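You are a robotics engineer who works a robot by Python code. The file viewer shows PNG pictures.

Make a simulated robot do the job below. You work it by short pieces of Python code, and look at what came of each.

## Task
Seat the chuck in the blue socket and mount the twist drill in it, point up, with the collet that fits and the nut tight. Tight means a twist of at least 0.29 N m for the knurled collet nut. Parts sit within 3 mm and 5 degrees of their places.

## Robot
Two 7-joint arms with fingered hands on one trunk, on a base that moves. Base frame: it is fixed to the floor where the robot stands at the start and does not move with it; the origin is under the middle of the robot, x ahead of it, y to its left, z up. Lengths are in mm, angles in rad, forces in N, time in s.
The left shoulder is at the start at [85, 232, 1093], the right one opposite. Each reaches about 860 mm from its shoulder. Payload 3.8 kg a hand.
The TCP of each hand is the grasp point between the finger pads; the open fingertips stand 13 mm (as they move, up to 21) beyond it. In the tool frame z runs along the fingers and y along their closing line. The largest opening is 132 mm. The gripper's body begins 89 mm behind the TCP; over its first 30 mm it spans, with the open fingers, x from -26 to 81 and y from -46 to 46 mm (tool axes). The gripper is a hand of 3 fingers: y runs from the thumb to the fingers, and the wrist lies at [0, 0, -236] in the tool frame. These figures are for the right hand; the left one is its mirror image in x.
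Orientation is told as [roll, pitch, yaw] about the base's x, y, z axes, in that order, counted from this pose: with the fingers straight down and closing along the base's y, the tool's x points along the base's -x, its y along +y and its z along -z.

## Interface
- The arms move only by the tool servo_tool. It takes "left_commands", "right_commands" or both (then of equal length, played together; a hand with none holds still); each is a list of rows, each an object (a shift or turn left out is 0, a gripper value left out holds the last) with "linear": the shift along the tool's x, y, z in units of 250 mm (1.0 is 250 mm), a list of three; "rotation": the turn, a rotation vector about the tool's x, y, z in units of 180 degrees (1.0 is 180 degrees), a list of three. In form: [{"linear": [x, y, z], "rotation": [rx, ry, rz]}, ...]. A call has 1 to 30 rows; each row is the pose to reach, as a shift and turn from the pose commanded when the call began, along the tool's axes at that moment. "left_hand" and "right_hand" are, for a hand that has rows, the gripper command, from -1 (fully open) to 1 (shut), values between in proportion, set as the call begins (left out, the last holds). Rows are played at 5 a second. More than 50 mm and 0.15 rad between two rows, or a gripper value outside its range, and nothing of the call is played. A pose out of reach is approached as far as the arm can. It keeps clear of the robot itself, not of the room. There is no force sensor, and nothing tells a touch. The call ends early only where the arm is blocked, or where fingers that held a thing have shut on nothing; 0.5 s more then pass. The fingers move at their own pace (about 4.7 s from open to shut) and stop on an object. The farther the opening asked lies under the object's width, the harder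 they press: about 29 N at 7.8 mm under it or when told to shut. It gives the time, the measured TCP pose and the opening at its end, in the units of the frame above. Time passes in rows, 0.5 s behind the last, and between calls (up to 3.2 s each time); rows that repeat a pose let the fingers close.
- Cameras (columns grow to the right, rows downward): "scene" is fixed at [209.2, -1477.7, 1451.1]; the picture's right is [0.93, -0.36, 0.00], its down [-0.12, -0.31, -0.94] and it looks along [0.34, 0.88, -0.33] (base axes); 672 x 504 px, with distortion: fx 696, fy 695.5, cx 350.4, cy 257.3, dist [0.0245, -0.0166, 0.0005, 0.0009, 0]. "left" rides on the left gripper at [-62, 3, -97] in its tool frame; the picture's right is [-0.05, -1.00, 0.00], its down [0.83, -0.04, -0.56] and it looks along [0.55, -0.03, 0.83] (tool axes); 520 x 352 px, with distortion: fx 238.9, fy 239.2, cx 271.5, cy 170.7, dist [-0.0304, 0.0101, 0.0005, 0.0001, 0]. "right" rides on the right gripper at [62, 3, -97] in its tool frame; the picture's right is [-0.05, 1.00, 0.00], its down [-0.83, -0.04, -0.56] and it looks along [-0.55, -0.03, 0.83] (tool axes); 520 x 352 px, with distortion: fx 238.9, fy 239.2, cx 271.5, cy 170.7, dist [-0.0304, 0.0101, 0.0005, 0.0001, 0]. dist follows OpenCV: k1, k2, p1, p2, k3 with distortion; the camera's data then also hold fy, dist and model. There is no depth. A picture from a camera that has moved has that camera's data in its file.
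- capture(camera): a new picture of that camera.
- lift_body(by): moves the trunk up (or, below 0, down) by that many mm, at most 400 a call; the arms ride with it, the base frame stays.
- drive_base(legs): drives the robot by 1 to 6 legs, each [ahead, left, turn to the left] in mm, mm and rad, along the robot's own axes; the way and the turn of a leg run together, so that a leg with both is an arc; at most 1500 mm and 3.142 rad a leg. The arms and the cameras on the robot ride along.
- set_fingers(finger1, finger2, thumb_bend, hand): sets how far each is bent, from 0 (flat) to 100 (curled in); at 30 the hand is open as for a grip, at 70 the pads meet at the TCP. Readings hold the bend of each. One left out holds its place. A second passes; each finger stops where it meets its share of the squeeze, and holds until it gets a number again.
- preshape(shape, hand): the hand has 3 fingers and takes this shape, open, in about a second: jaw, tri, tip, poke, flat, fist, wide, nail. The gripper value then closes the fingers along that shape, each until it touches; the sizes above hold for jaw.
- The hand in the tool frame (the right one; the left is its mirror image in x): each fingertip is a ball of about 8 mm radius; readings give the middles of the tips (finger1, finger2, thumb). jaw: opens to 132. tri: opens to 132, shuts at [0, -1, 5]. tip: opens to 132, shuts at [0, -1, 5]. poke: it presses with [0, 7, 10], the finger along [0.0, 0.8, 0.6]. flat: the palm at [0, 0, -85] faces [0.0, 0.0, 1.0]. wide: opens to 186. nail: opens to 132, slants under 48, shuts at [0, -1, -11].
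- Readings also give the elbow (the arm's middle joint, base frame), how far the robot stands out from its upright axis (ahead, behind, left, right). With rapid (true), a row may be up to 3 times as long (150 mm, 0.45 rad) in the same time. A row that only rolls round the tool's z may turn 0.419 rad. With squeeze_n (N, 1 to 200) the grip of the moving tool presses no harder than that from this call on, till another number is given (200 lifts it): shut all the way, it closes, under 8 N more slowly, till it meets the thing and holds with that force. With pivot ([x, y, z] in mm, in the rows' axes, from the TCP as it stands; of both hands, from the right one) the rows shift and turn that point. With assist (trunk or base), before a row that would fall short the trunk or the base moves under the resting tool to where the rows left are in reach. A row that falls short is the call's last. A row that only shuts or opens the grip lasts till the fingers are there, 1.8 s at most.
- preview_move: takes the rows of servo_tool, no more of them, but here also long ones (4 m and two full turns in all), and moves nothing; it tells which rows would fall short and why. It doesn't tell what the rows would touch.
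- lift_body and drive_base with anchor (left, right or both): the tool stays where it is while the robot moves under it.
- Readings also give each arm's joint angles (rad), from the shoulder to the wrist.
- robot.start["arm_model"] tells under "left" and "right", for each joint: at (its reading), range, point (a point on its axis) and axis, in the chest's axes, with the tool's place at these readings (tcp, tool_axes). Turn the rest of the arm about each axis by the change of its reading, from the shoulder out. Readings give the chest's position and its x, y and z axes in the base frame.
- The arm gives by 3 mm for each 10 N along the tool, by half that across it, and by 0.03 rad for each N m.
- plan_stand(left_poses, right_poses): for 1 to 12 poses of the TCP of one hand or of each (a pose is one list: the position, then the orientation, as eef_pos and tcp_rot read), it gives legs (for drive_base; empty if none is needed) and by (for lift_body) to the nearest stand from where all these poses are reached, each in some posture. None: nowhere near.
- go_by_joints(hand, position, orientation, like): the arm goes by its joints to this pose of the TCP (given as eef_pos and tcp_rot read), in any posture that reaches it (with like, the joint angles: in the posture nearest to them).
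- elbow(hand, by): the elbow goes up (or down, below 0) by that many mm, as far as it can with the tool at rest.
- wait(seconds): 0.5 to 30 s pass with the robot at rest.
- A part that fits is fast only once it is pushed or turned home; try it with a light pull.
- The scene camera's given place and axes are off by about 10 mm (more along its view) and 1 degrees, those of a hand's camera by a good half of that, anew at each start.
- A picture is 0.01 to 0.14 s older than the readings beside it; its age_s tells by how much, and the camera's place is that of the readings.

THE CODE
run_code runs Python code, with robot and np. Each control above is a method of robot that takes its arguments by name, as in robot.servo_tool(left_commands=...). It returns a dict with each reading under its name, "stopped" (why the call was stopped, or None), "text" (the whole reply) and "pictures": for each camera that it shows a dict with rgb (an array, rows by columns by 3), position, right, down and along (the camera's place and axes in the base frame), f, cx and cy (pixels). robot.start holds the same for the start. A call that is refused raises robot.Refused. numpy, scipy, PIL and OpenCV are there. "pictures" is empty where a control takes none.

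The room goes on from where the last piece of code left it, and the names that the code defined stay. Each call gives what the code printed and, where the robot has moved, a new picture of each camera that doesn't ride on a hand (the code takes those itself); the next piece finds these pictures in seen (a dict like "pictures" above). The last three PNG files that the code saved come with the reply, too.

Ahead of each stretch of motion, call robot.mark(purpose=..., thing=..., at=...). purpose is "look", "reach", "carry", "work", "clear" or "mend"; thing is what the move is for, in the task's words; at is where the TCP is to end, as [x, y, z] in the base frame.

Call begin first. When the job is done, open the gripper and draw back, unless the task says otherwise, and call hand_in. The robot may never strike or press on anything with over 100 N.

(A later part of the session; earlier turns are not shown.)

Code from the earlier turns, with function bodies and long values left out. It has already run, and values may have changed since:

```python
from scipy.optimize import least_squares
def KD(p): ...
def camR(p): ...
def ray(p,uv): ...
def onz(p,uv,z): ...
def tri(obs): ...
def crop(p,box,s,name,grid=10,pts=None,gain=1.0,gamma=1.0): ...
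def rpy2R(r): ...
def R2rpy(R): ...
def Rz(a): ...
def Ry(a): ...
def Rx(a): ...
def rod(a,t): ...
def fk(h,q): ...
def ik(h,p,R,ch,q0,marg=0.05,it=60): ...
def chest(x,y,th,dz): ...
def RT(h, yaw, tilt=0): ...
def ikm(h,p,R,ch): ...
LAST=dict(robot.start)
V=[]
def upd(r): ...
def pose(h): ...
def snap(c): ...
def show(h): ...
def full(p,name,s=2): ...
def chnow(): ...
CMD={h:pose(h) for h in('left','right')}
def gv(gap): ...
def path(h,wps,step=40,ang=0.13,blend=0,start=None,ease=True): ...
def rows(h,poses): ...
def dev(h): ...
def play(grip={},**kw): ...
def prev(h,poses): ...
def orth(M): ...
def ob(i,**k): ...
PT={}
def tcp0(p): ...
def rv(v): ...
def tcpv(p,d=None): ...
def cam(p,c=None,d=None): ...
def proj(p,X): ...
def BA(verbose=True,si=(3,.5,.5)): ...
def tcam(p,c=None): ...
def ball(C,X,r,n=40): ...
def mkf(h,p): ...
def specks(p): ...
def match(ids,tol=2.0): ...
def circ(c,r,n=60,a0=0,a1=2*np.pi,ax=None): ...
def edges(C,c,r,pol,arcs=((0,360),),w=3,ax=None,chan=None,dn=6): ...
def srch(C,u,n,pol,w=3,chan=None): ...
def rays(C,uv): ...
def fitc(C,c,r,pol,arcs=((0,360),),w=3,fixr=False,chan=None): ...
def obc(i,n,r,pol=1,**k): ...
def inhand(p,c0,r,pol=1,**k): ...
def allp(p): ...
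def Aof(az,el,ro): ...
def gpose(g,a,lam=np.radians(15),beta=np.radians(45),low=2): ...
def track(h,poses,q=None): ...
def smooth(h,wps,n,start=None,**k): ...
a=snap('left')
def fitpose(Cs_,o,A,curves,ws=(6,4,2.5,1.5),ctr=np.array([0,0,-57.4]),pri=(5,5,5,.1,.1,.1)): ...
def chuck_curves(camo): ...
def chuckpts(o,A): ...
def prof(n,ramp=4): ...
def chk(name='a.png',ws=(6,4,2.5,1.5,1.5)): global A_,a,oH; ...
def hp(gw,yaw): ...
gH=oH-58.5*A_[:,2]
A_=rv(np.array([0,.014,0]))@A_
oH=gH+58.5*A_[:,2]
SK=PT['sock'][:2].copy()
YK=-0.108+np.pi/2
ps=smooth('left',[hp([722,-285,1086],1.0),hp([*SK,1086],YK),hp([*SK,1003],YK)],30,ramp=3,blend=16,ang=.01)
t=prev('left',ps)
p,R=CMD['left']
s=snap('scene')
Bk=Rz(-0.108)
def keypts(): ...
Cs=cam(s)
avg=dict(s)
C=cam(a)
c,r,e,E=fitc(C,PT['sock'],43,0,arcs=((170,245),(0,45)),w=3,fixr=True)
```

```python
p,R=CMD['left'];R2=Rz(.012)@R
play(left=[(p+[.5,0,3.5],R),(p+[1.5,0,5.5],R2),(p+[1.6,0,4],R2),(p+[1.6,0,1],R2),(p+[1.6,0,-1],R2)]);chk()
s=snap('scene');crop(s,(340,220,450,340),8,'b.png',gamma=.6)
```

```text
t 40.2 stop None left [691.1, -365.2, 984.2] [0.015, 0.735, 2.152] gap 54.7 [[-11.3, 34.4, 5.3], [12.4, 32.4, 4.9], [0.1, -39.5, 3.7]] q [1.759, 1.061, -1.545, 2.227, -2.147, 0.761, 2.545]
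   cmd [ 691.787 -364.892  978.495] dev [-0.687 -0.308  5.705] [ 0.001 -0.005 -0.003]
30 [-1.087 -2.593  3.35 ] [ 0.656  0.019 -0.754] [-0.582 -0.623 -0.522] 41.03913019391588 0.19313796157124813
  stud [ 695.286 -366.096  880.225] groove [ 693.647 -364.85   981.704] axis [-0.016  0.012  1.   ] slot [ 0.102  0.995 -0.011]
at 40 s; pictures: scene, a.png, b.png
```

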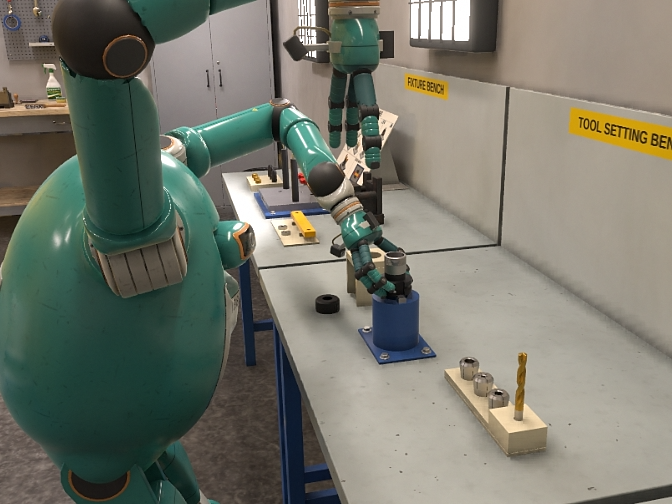

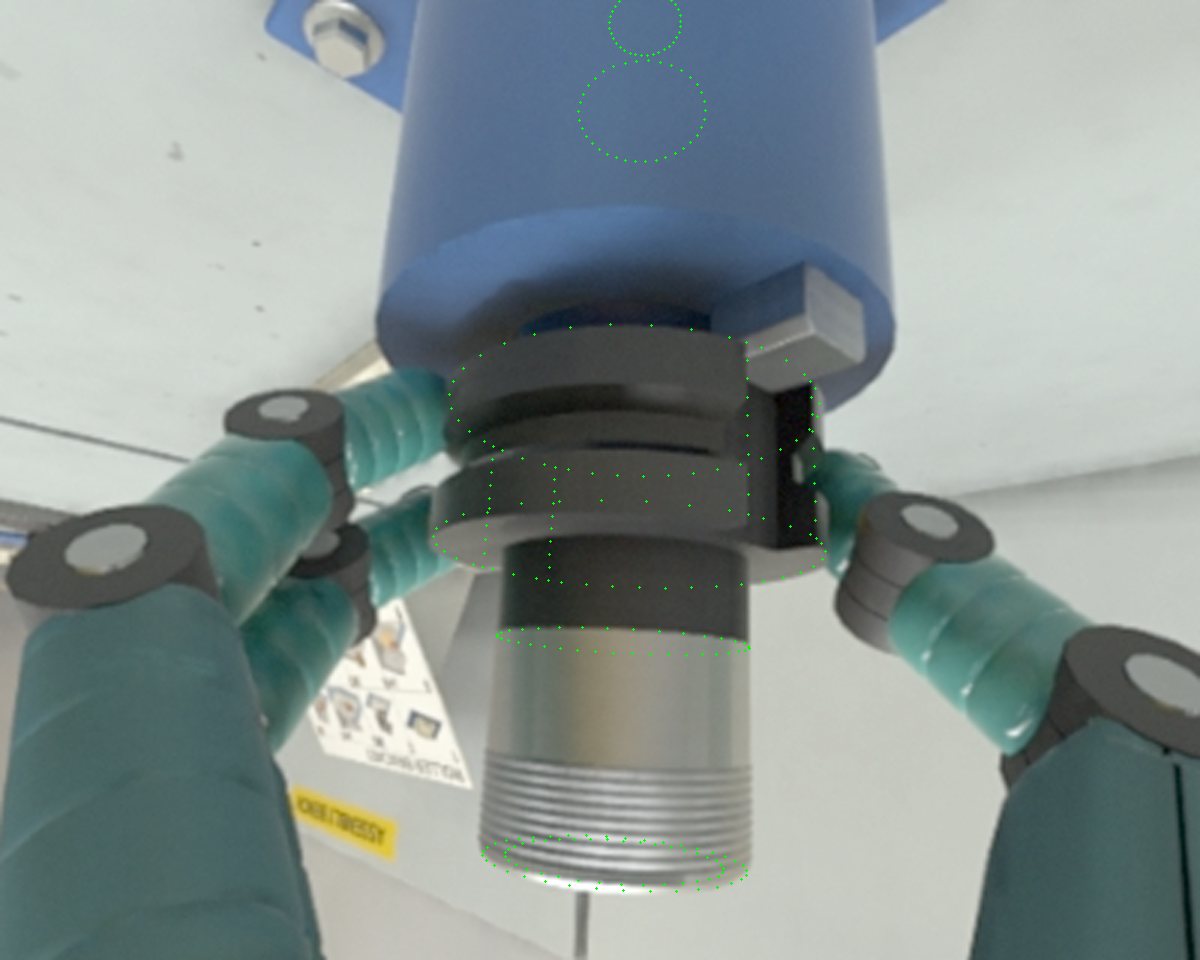

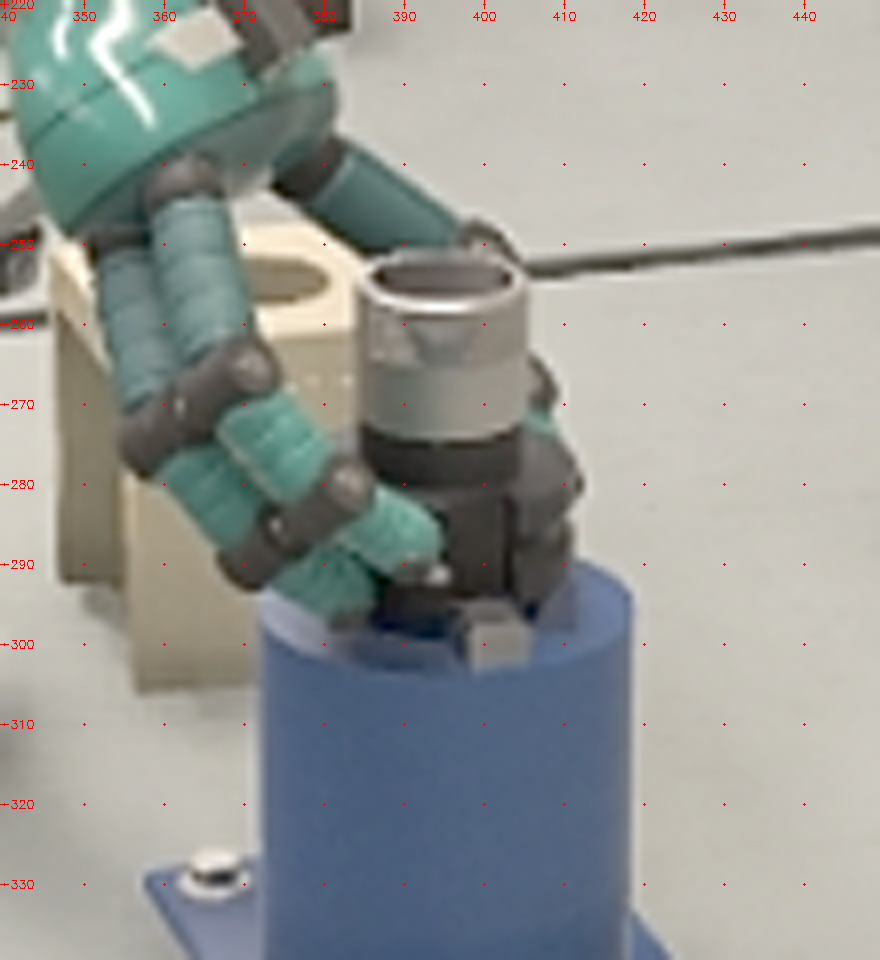

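```python
def snapavg(c,n=4):
    p=snap(c);p['rgb']=np.mean([p['rgb']]+[robot.capture(camera=c)['pictures'][c]['rgb'] for _ in range(n-1)],0).round().astype(np.uint8);return p
s=snapavg('scene');a=snapavg('left');print(a['id'])
crop(s,(378,268,418,308),22,'b.png',gamma=.5,pts=proj(Cs,np.vstack([keypts(),circ([*SK,993.5],31.5)])))
crop(a,(310,80,380,190),10,'c.png',gamma=.6,grid=5)
crop(V[27],(378,262,418,308),22,'a.png',gamma=.5,pts=proj(Cs,np.vstack([keypts(),keypts()+[0,0,22]])))
```

```text
33
at 40 s; pictures: b.png, c.png, a.png
```

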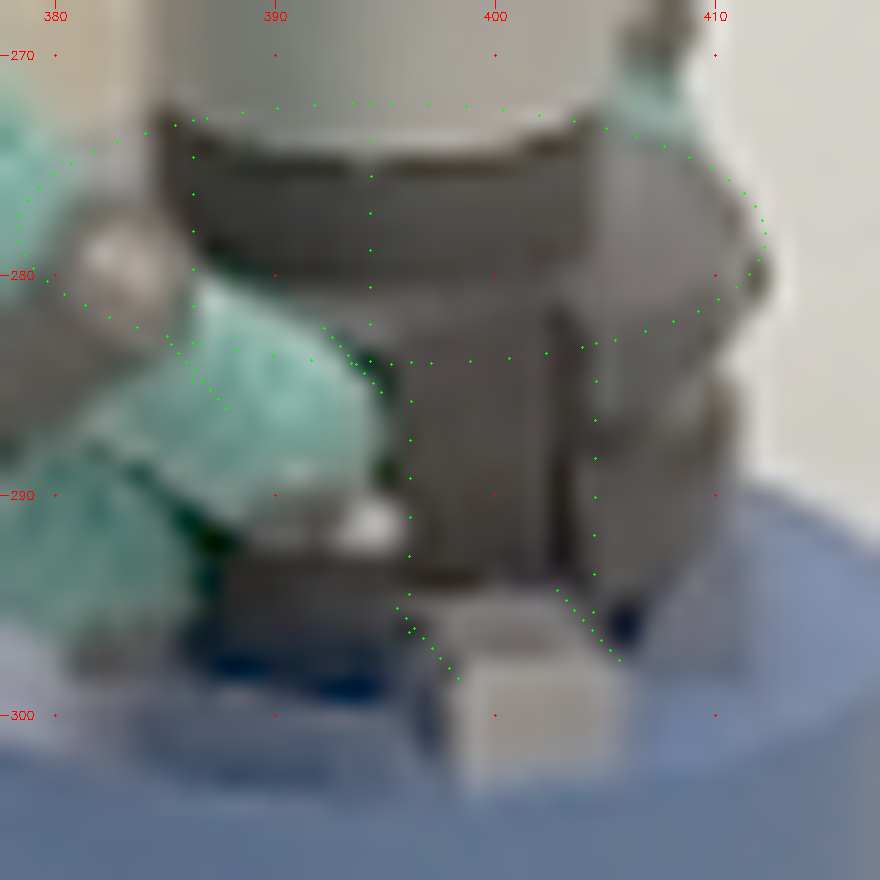

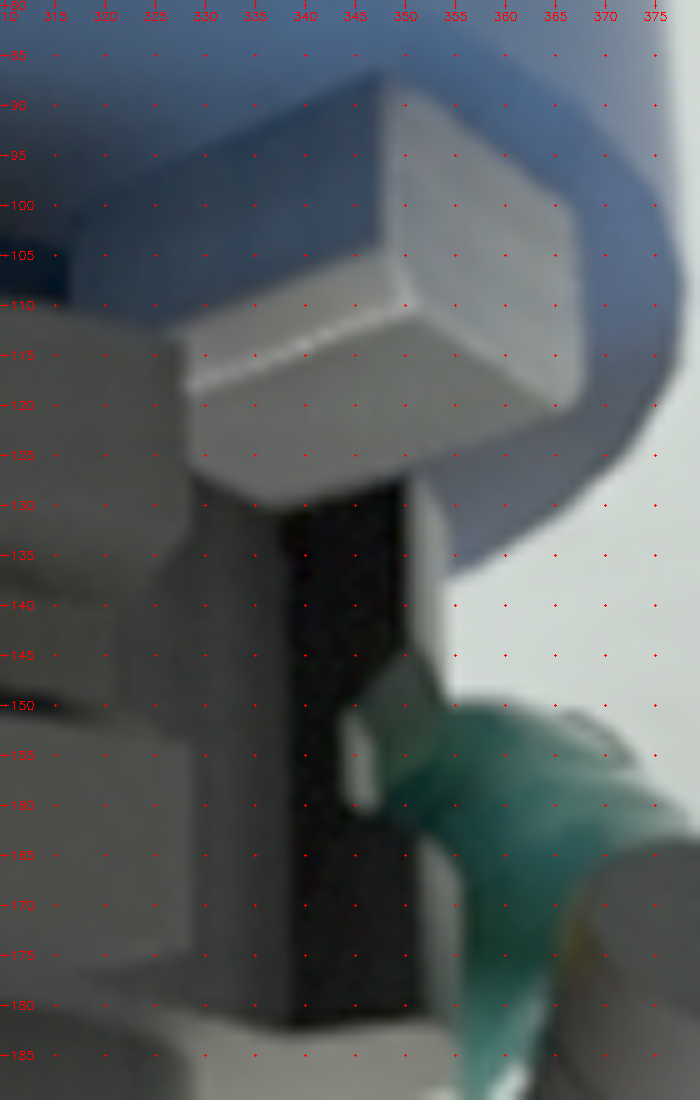

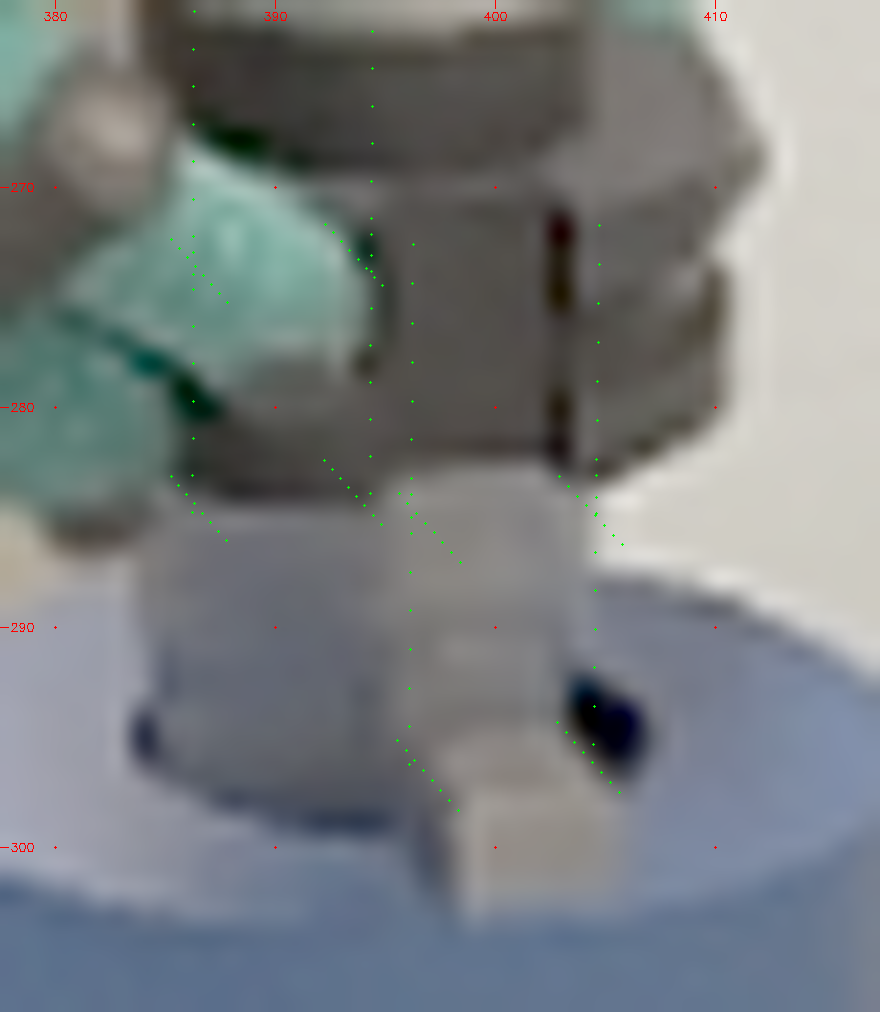

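```python
print('R',fitc(cam(V[3]),PT['sock'],43.5,0,arcs=((130,225),))[:3],fitc(cam(V[3]),PT['sock'],43.5,0,arcs=((130,225),(-60,50)))[:3],fitc(cam(V[10]),PT['sock'],43.5,0,arcs=((0,360),),chan=[-1,0,1])[:3])
C=cam(a)
E=edges(C,PT['sock'],43.6,0,arcs=((165,225),(-5,40),(110,150)),w=3,dn=3);print(len(E))
kp=np.array([(347.8,86.7),(366.7,100),(347.8,104),(351,110),(366,120.5),(368,117),(316.3,101.5),(337,130.3)])
def f(x):
    S_=PT['sock']+x[:3];w,w2,h1,h,ri,ro,R_=x[3:]
    X=np.array([[-w/2,ro,0],[w/2,ro,0],[-w/2,ro,h1],[-w2/2,ro,h],[w2/2,ro,h],[w/2,ro,h1],[-w/2,ri,0],[w2/2,ri,h]])@Bk.T+S_
    cc=proj(C,circ(S_,R_,3000));d=np.min(np.linalg.norm(E[:,None]-cc[None],axis=2),axis=1)
    D=rays(C,E);Y=C['position']+D*((S_[2]-C['position'][2])/D[:,2])[:,None]
    return np.r_[(proj(C,X)-kp).ravel(),(np.linalg.norm(Y[:,:2]-S_[:2],axis=1)-R_)*1.5,(R_-43.7)*3]
r=least_squares(f,[0,0,0,15,12.5,7,9.6,24,40.3,43.6],loss='soft_l1',f_scale=.4);print(r.x,np.abs(r.fun[:16]).max(),np.median(abs(r.fun[16:])))
S_=PT['sock']+r.x[:3]
o_,B_,e=fitpose([C],[*S_[:2],1040],Rz(YK),lambda c:tuple(v[chuck_curves(c)[0][:,2]>-75] for v in chuck_curves(c)),ws=(4,2.5,1.5,1.5),pri=(5,5,5,.002,.002,.1))
print('chuck flange bottom rel',Bk.T@(o_-71*B_[:,2]-S_),Bk.T@B_,e)
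sp=np.array([(328,112.5),(328.6,174),(352,181.3),(338.6,182.4)])
for uv,sv in zip(sp,(71,46.5,46.5,46.5)):print(Bk.T@(onz(C,uv,o_[2]-sv)-S_))
crop(a,(190,50,390,310),5,'c.png',gamma=.6,grid=0,pts=np.vstack([proj(C,chuckpts(o_,B_)),E]))
```

```text
R (array([ 692.887, -365.101,  959.615]), np.float64(43.57727429779177), np.float64(0.05720759184028523)) (array([ 693.199, -365.119,  959.615]), np.float64(43.86065616339525), np.float64(0.027597890458388008)) (array([ 692.978, -365.038,  959.615]), np.float64(43.80568131283493), np.float64(0.13516794151872347))
35
[-0.279  0.264  0.603 14.858 11.925  7.979  9.996 24.549 39.872 43.691] 2.0667175780441767 0.09765923219166339
chuck flange bottom rel [0.704 0.008 8.695] [[-0.002 -1.    -0.004]
 [ 1.    -0.002  0.002]
 [-0.002 -0.004  1.   ]] 0.16672502179625895
[-8.218 30.977  8.694]
[-4.102 27.968 33.194]
[13.163 28.121 33.194]
[11.813 22.064 33.194]
at 40 s; pictures: c.png
```

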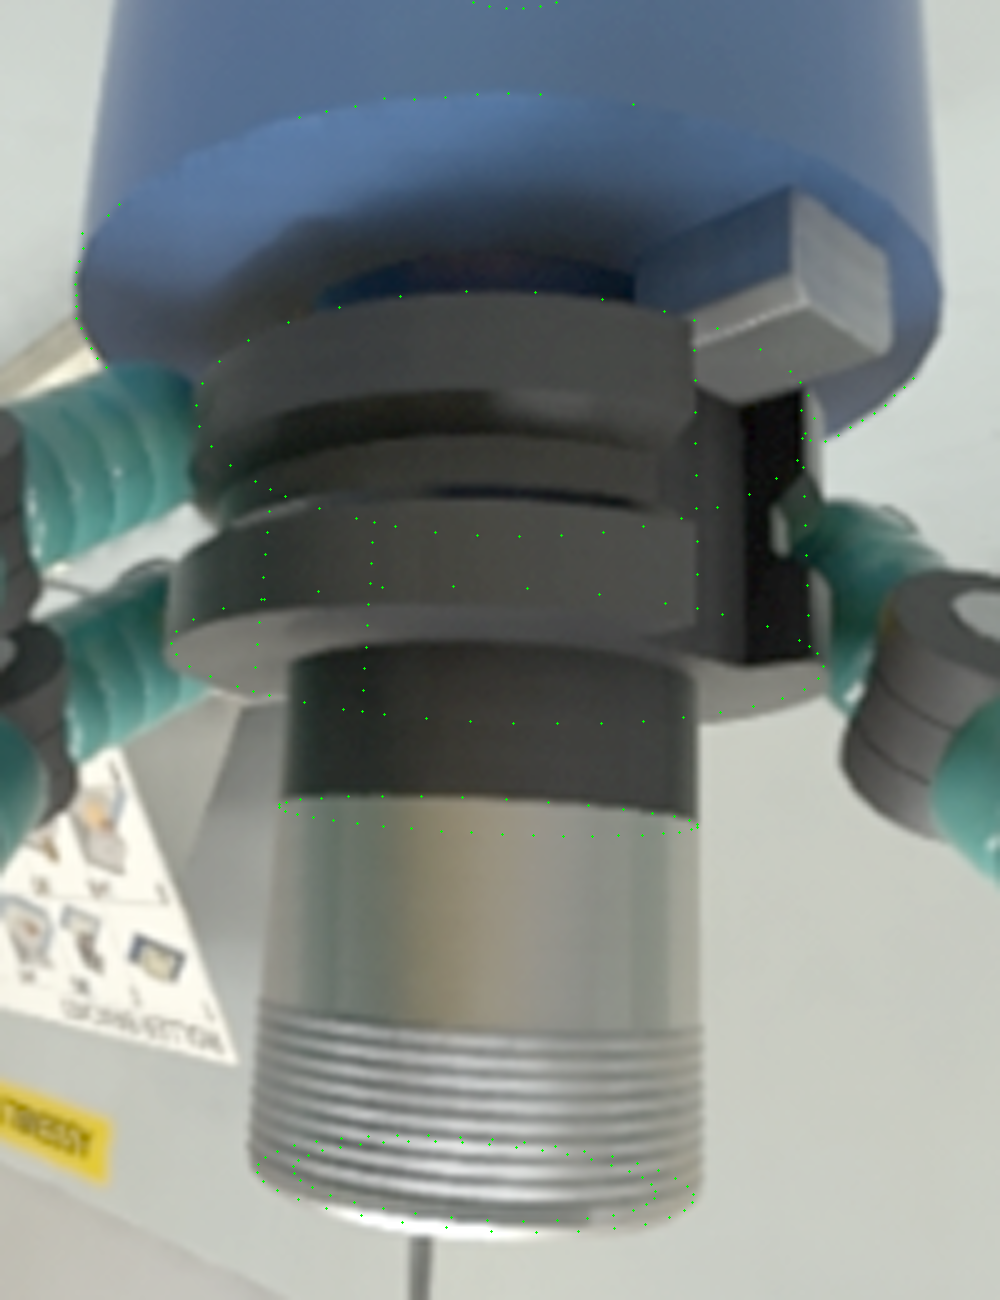

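```python
p,R=CMD['left']
play(left=[(p+[0,0,-1],Rz(.012)@R),(p+[0,0,-2],Rz(.028)@R),(p+[0,0,-3],Rz(.012)@R),(p+[0,0,-4],Rz(-.015)@R),(p+[0,0,-4.5],R)]);chk()
s=snap('scene');crop(s,(340,220,450,340),8,'b.png',gamma=.6)
```

```text
t 41.5 stop None left [691.3, -366.3, 980.1] [0.035, 0.742, 2.164] gap 55.1 [[-12.4, 33.9, 3.6], [12.4, 32.4, 4.9], [0.1, -39.5, 3.7]] q [1.744, 1.058, -1.55, 2.22, -2.164, 0.742, 2.553]
   cmd [ 691.787 -364.892  973.995] dev [-0.487 -1.408  6.105] [-0.013  0.004 -0.004]
34 [-1.712 -2.518  3.803] [ 0.671  0.003 -0.742] [-0.564 -0.647 -0.512] 42.11240942018802 0.14714197195996132
  stud [ 692.087 -368.245  874.815] groove [ 693.598 -366.339  976.286] axis [0.015 0.019 1.   ] slot [ 0.133  0.991 -0.021]
at 41 s; pictures: scene, a.png, b.png
```

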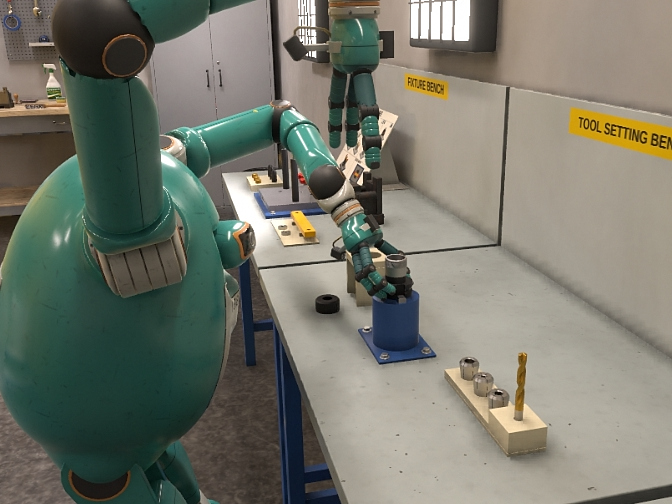

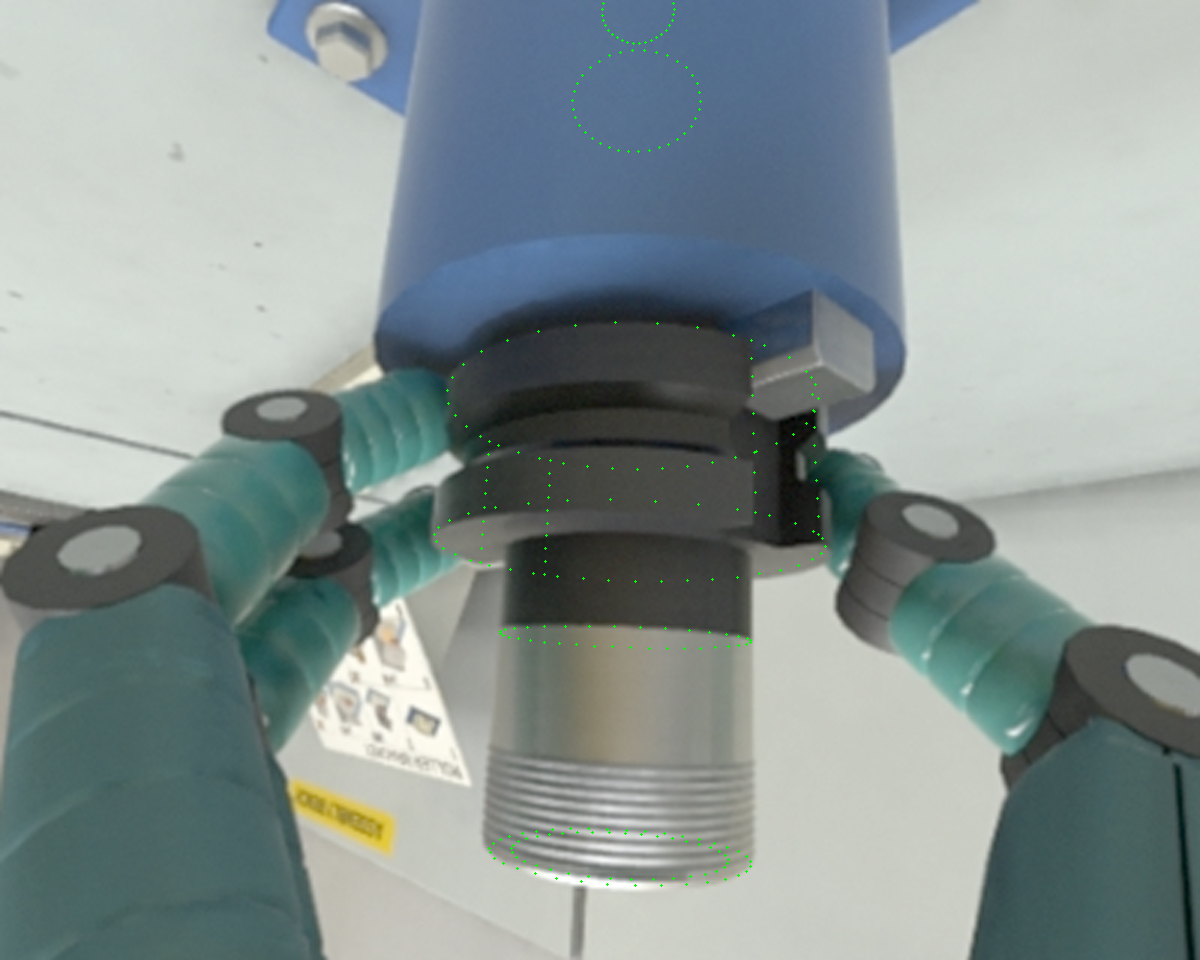

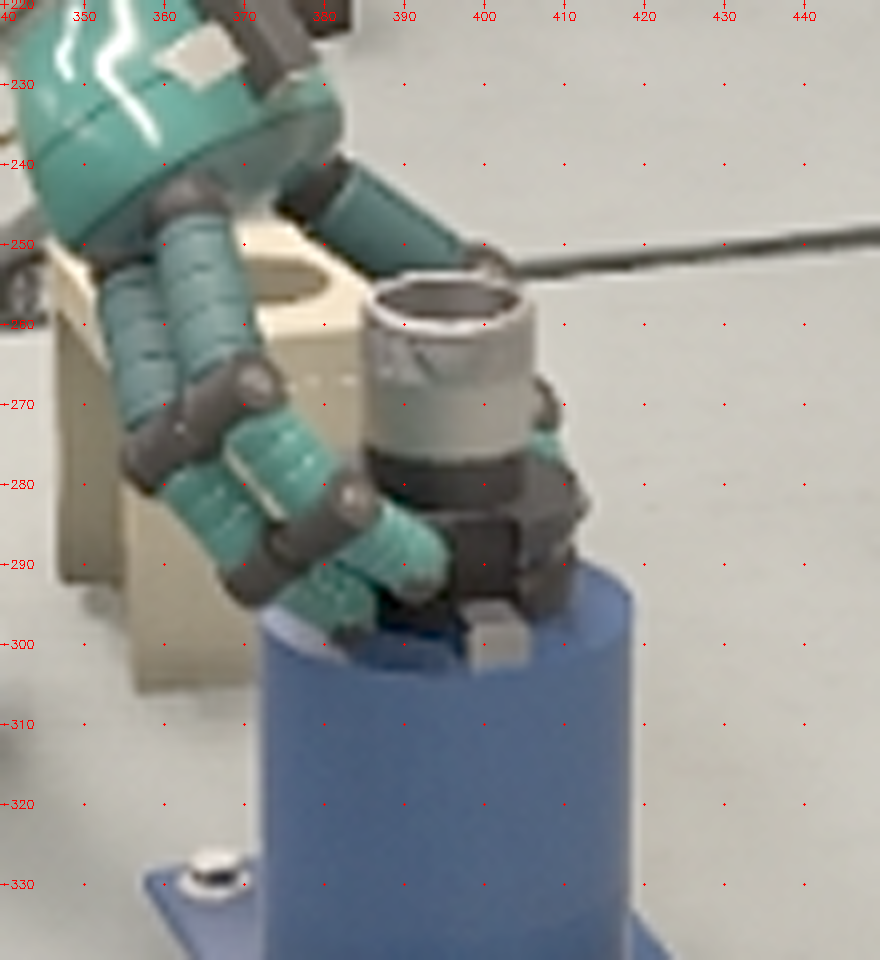

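```python
p,R=CMD['left']
robot.mark(purpose='clear',thing='chuck',at=(p+[0,0,8]).tolist())
play(left=[(p+[0,0,z],R) for z in(3,5,5.5,6,7,8)],grip={'left':gv(84)});chk()
s=snap('scene');crop(s,(340,220,450,340),8,'b.png',gamma=.6,pts=proj(Cs,circ([*SK,1031.5],16.25)))
```

```text
t 42.9 stop None left [691.5, -365.3, 981.0] [0.019, 0.734, 2.154] gap 85.8 [[-11.9, 50.1, 4.5], [12.2, 49.7, 5.9], [0.7, -50.5, 4.4]] q [1.751, 1.059, -1.548, 2.224, -2.154, 0.759, 2.548]
   cmd [ 691.787 -364.892  981.995] dev [-0.287 -0.408 -0.995] [ 0.    -0.001 -0.003]
36 [ 0.814 -2.643  6.413] [ 0.62   0.028 -0.784] [-0.499 -0.757 -0.422] 38.361592814362595 0.27434099809217966
  stud [ 701.141 -372.151  876.343] groove [ 696.374 -367.311  977.615] axis [-0.047  0.048  0.998] slot [ 0.283  0.959 -0.033]
at 43 s; pictures: scene, a.png, b.png
```

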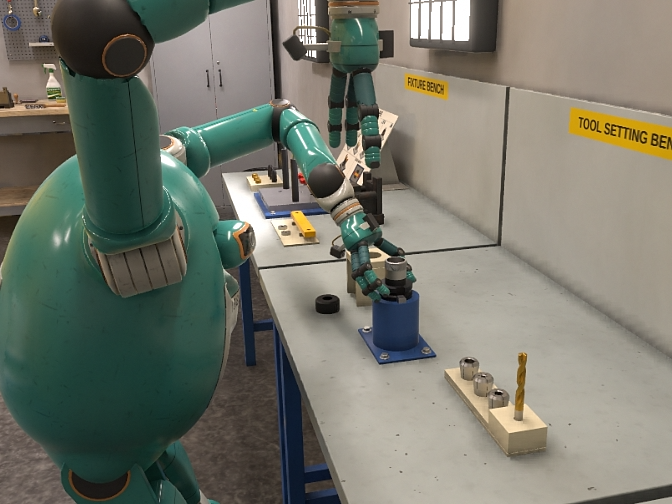

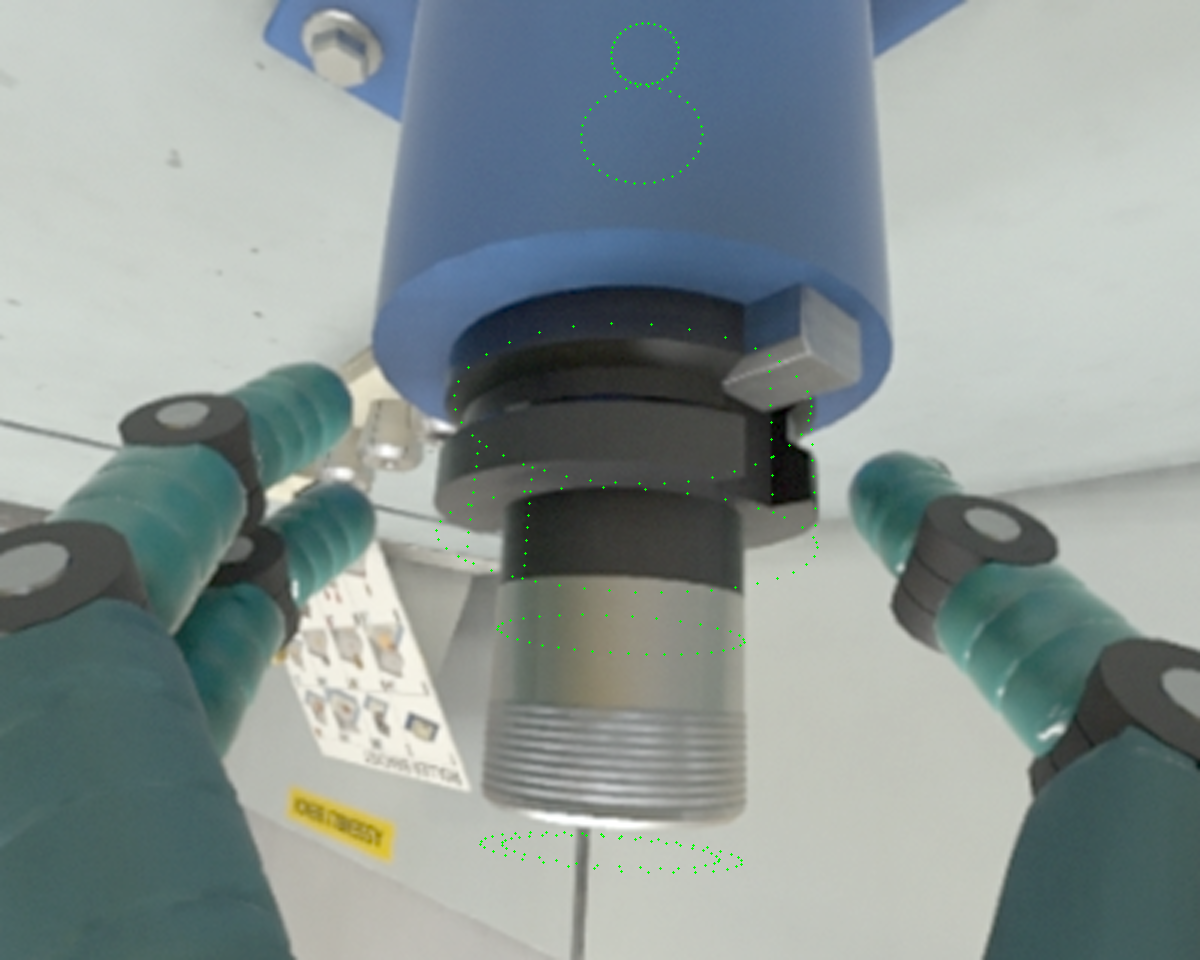

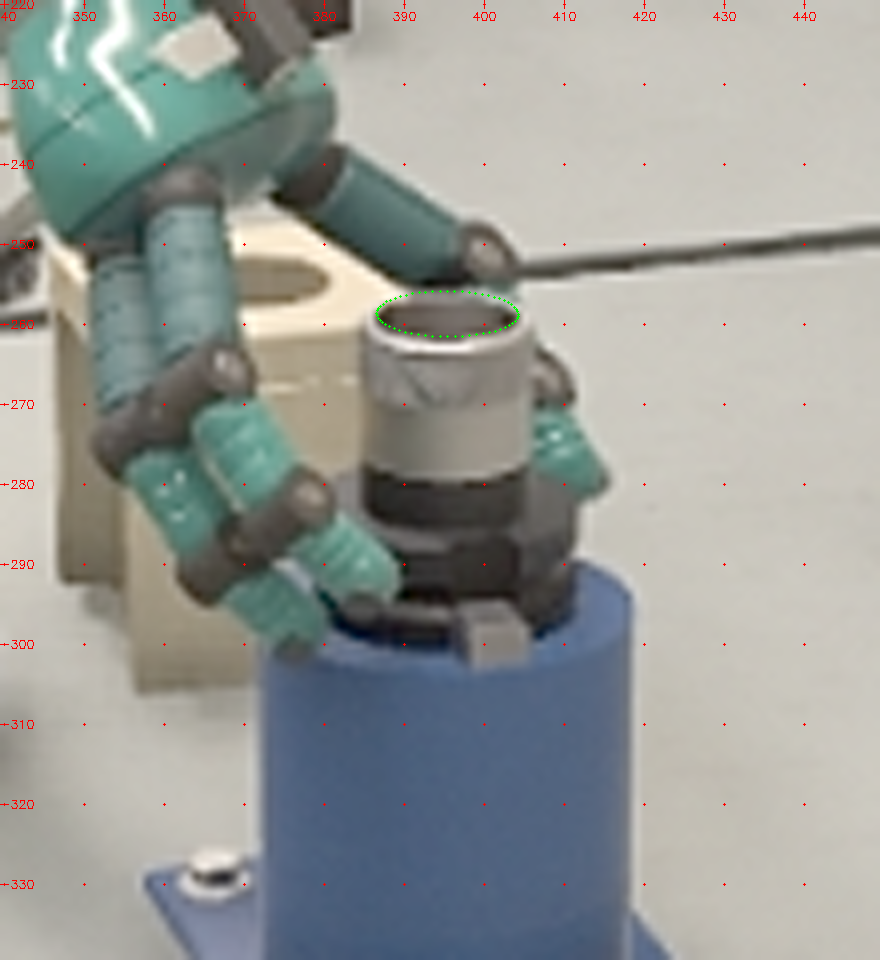

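```python
C=cam(a)
o_,B_,e=fitpose([C],[*SK,1031],Rz(YK),lambda c:tuple(v[chuck_curves(c)[0][:,2]>-75] for v in chuck_curves(c)),ws=(4,2.5,1.5,1.5),pri=(5,5,5,.002,.002,.1));print(o_,B_[:,0],e)
print(fitc(C,PT['sock'],43.7,0,arcs=((165,225),(-5,40),(110,150)),fixr=True)[:3])
CL=PT['c3'].copy();print(CL,PT['drillb'],PT['tip'])
for n,r_ in(('c1',9),('c2',3),('c3',6)):print(n,[round(fitc(cam(V[i]),PT[n],r_,1,w=2)[1],2) for i in(4,5,6)])
Rc=RT('right',0.79)
pr=smooth('right',[([*(CL[:2]+[-4,0]),1035],Rc),([*CL[:2],945],Rc)],18,ramp=3,blend=30,ang=.01)
p,R=CMD['left'];Rl=RT('left',1.95,.5)
pl=smooth('left',[(p-55*R[:,2],R),([640,-190,1045],Rl)],12,ramp=3,blend=20,ang=.01)
prev('right',pr);prev('left',pl)
crop(V[13],(330,0,460,210),5,'a.png',grid=0);crop(s,(270,0,400,180),6,'b.png',grid=0)
```

```text
[ 695.506 -366.321 1029.316] [ 0.125  0.992 -0.005] 0.18698698719040527
(array([ 693.684, -365.276,  959.797]), 43.7, np.float64(0.11878413628321027))
[ 730.959 -666.588  904.676] [ 724.235 -731.793  899.046] [ 723.072 -731.522 1002.975]
c1 [np.float64(8.49), np.float64(8.82), np.float64(8.65)]
c2 [np.float64(3.39), np.float64(3.56), np.float64(2.89)]
c3 [np.float64(6.17), np.float64(6.23), np.float64(6.42)]
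right hand would fall short: row 13, 14, 15, 16, 17, 18 (row 13: joint 1, 2 at its end (1 is at the shoulder); short by 6.0 mm and 0.017 rad; another posture of the arm reaches the last pose; with assist the robot looks for a place from which the rows are in reach)
right fingertips at the last pose, as now bent (base frame): [[671.0, -624.0, 940.0], [688.0, -607.0, 940.0], [785.0, -720.0, 941.0]]
every row is in reach
left fingertips at the last pose, as now bent (base frame): [[589.0, -202.0, 1035.0], [598.0, -221.0, 1046.0], [688.0, -173.0, 1042.0]]
at 43 s; pictures: scene, a.png, b.png
```

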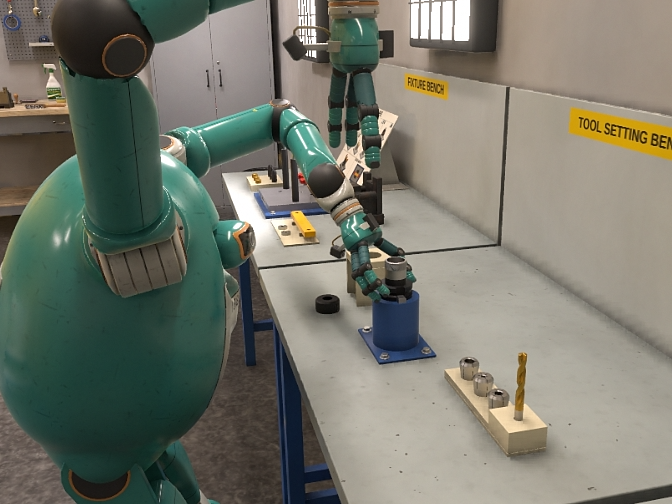

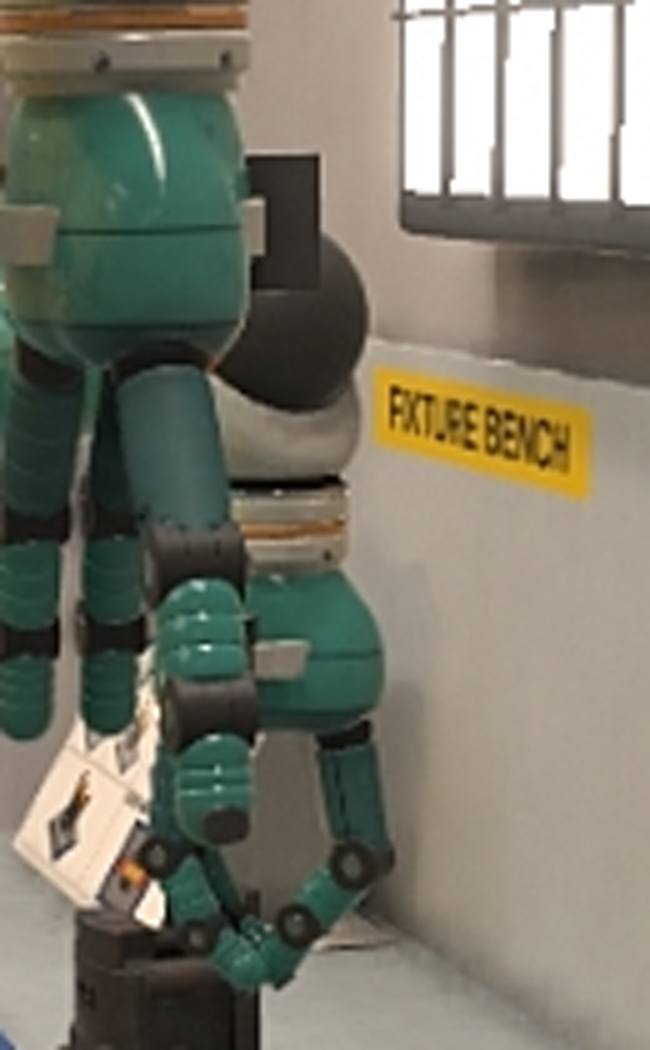

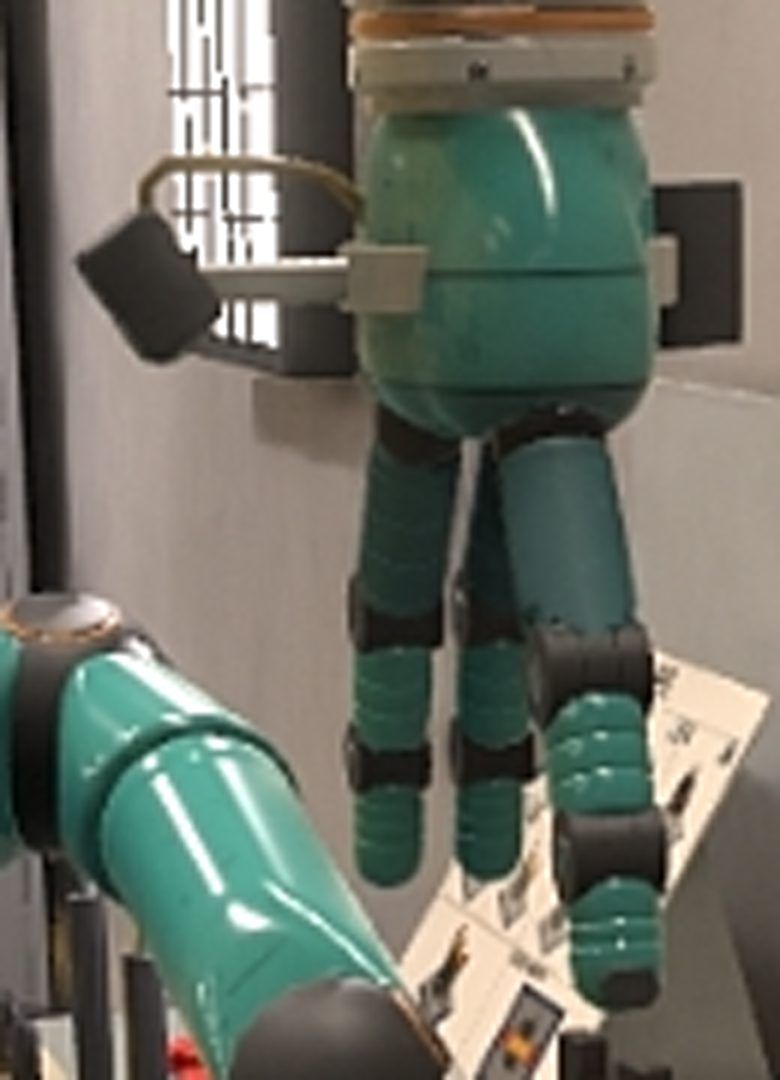

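```python
q0=np.array(LAST['right_joint angles']);ch=chnow()
tgt=[715,-667,1085]
for seed in ([1.8,1.1,-1.6,1.4,-1.2,1.3,1.2],[1.2,1.4,-.9,1.4,-1.2,1.7,1.2]):
    q1,e,el=ik('right',tgt,Rc,ch,seed,it=14);print(q1,e,el)
    for f in np.linspace(0,1,7):
        x,Q,pts,_=fk('right',q0+f*(q1-q0));print('  ',(ch[1]@x+ch[0]).round(),R2rpy(ch[1]@Q))
```

```text
[ 2.024  1.276 -1.619  1.527 -1.19   1.575  1.303] 4.9012283273039524e-14 [ 443.257 -791.446 1309.216]
   [ 502. -675. 1301.] [-0.001 -0.006 -0.118]
   [ 502. -757. 1281.] [ 0.169 -0.116 -0.161]
   [ 525. -801. 1229.] [ 0.305 -0.162 -0.122]
   [ 571. -800. 1168.] [ 0.372 -0.176  0.014]
   [ 626. -762. 1118.] [ 0.343 -0.17   0.237]
   [ 675. -709. 1089.] [ 0.213 -0.124  0.514]
   [ 715. -667. 1085.] [0.   0.   0.79]
[ 1.637  1.21  -1.013  1.52  -1.432  1.843  1.374] 1.4000989288919022e-13 [ 461.749 -802.289 1237.495]
   [ 502. -675. 1301.] [-0.001 -0.006 -0.118]
   [ 501. -753. 1283.] [ 0.114 -0.094 -0.126]
   [ 518. -801. 1236.] [ 0.205 -0.129 -0.073]
   [ 557. -812. 1179.] [ 0.252 -0.136  0.055]
   [ 610. -787. 1129.] [ 0.238 -0.125  0.254]
   [ 666. -734. 1096.] [ 0.152 -0.088  0.51 ]
   [ 715. -667. 1085.] [0.   0.   0.79]
at 43 s; pictures: none, as the robot has not moved
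```

```python
robot.mark(purpose='clear',thing='chuck',at=[640,-190,1045])
play(left=pl)
la=snapavg('left');print(la['id'])
robot.mark(purpose='reach',thing='collet',at=[731,-667,900])
r=upd(robot.go_by_joints(hand='right',position=tgt,orientation=[0,0,0.79],like=[1.9,1.25,-1.4,1.52,-1.27,1.67,1.32]));show('right')
b=snapavg('right');print(b['id']);CMD['right']=(np.array(tgt,float),Rc);print(tcp0(b)[0])
crop(b,(0,0,520,352),3,'b.png',pts=allp(b),grid=20);crop(la,(0,0,520,352),3,'a.png',pts=allp(la),grid=20)
```

```text
t 45.6 stop None left [640.9, -191.9, 1046.0] [-0.001, 0.501, 1.949] gap 85.9 [[-11.9, 50.1, 4.5], [12.2, 49.7, 5.9], [0.7, -50.5, 4.4]] q [1.93, 1.649, -1.552, 2.363, -1.279, 0.909, 1.574]
   cmd [ 640. -190. 1045.] dev [ 0.9 -1.9  1. ] [-0.001 -0.001 -0.001]
38
t 49.1 stop None right [715.3, -667.5, 1084.7] [0.001, 0.001, 0.791] gap 132.0 [[12.0, 73.5, 4.9], [-12.9, 73.9, 4.7], [-1.0, -75.4, 3.1]] q [1.852, 1.265, -1.365, 1.525, -1.29, 1.677, 1.339]
39
[ 715.248 -667.552 1084.891]
at 49 s; pictures: scene, b.png, a.png
```

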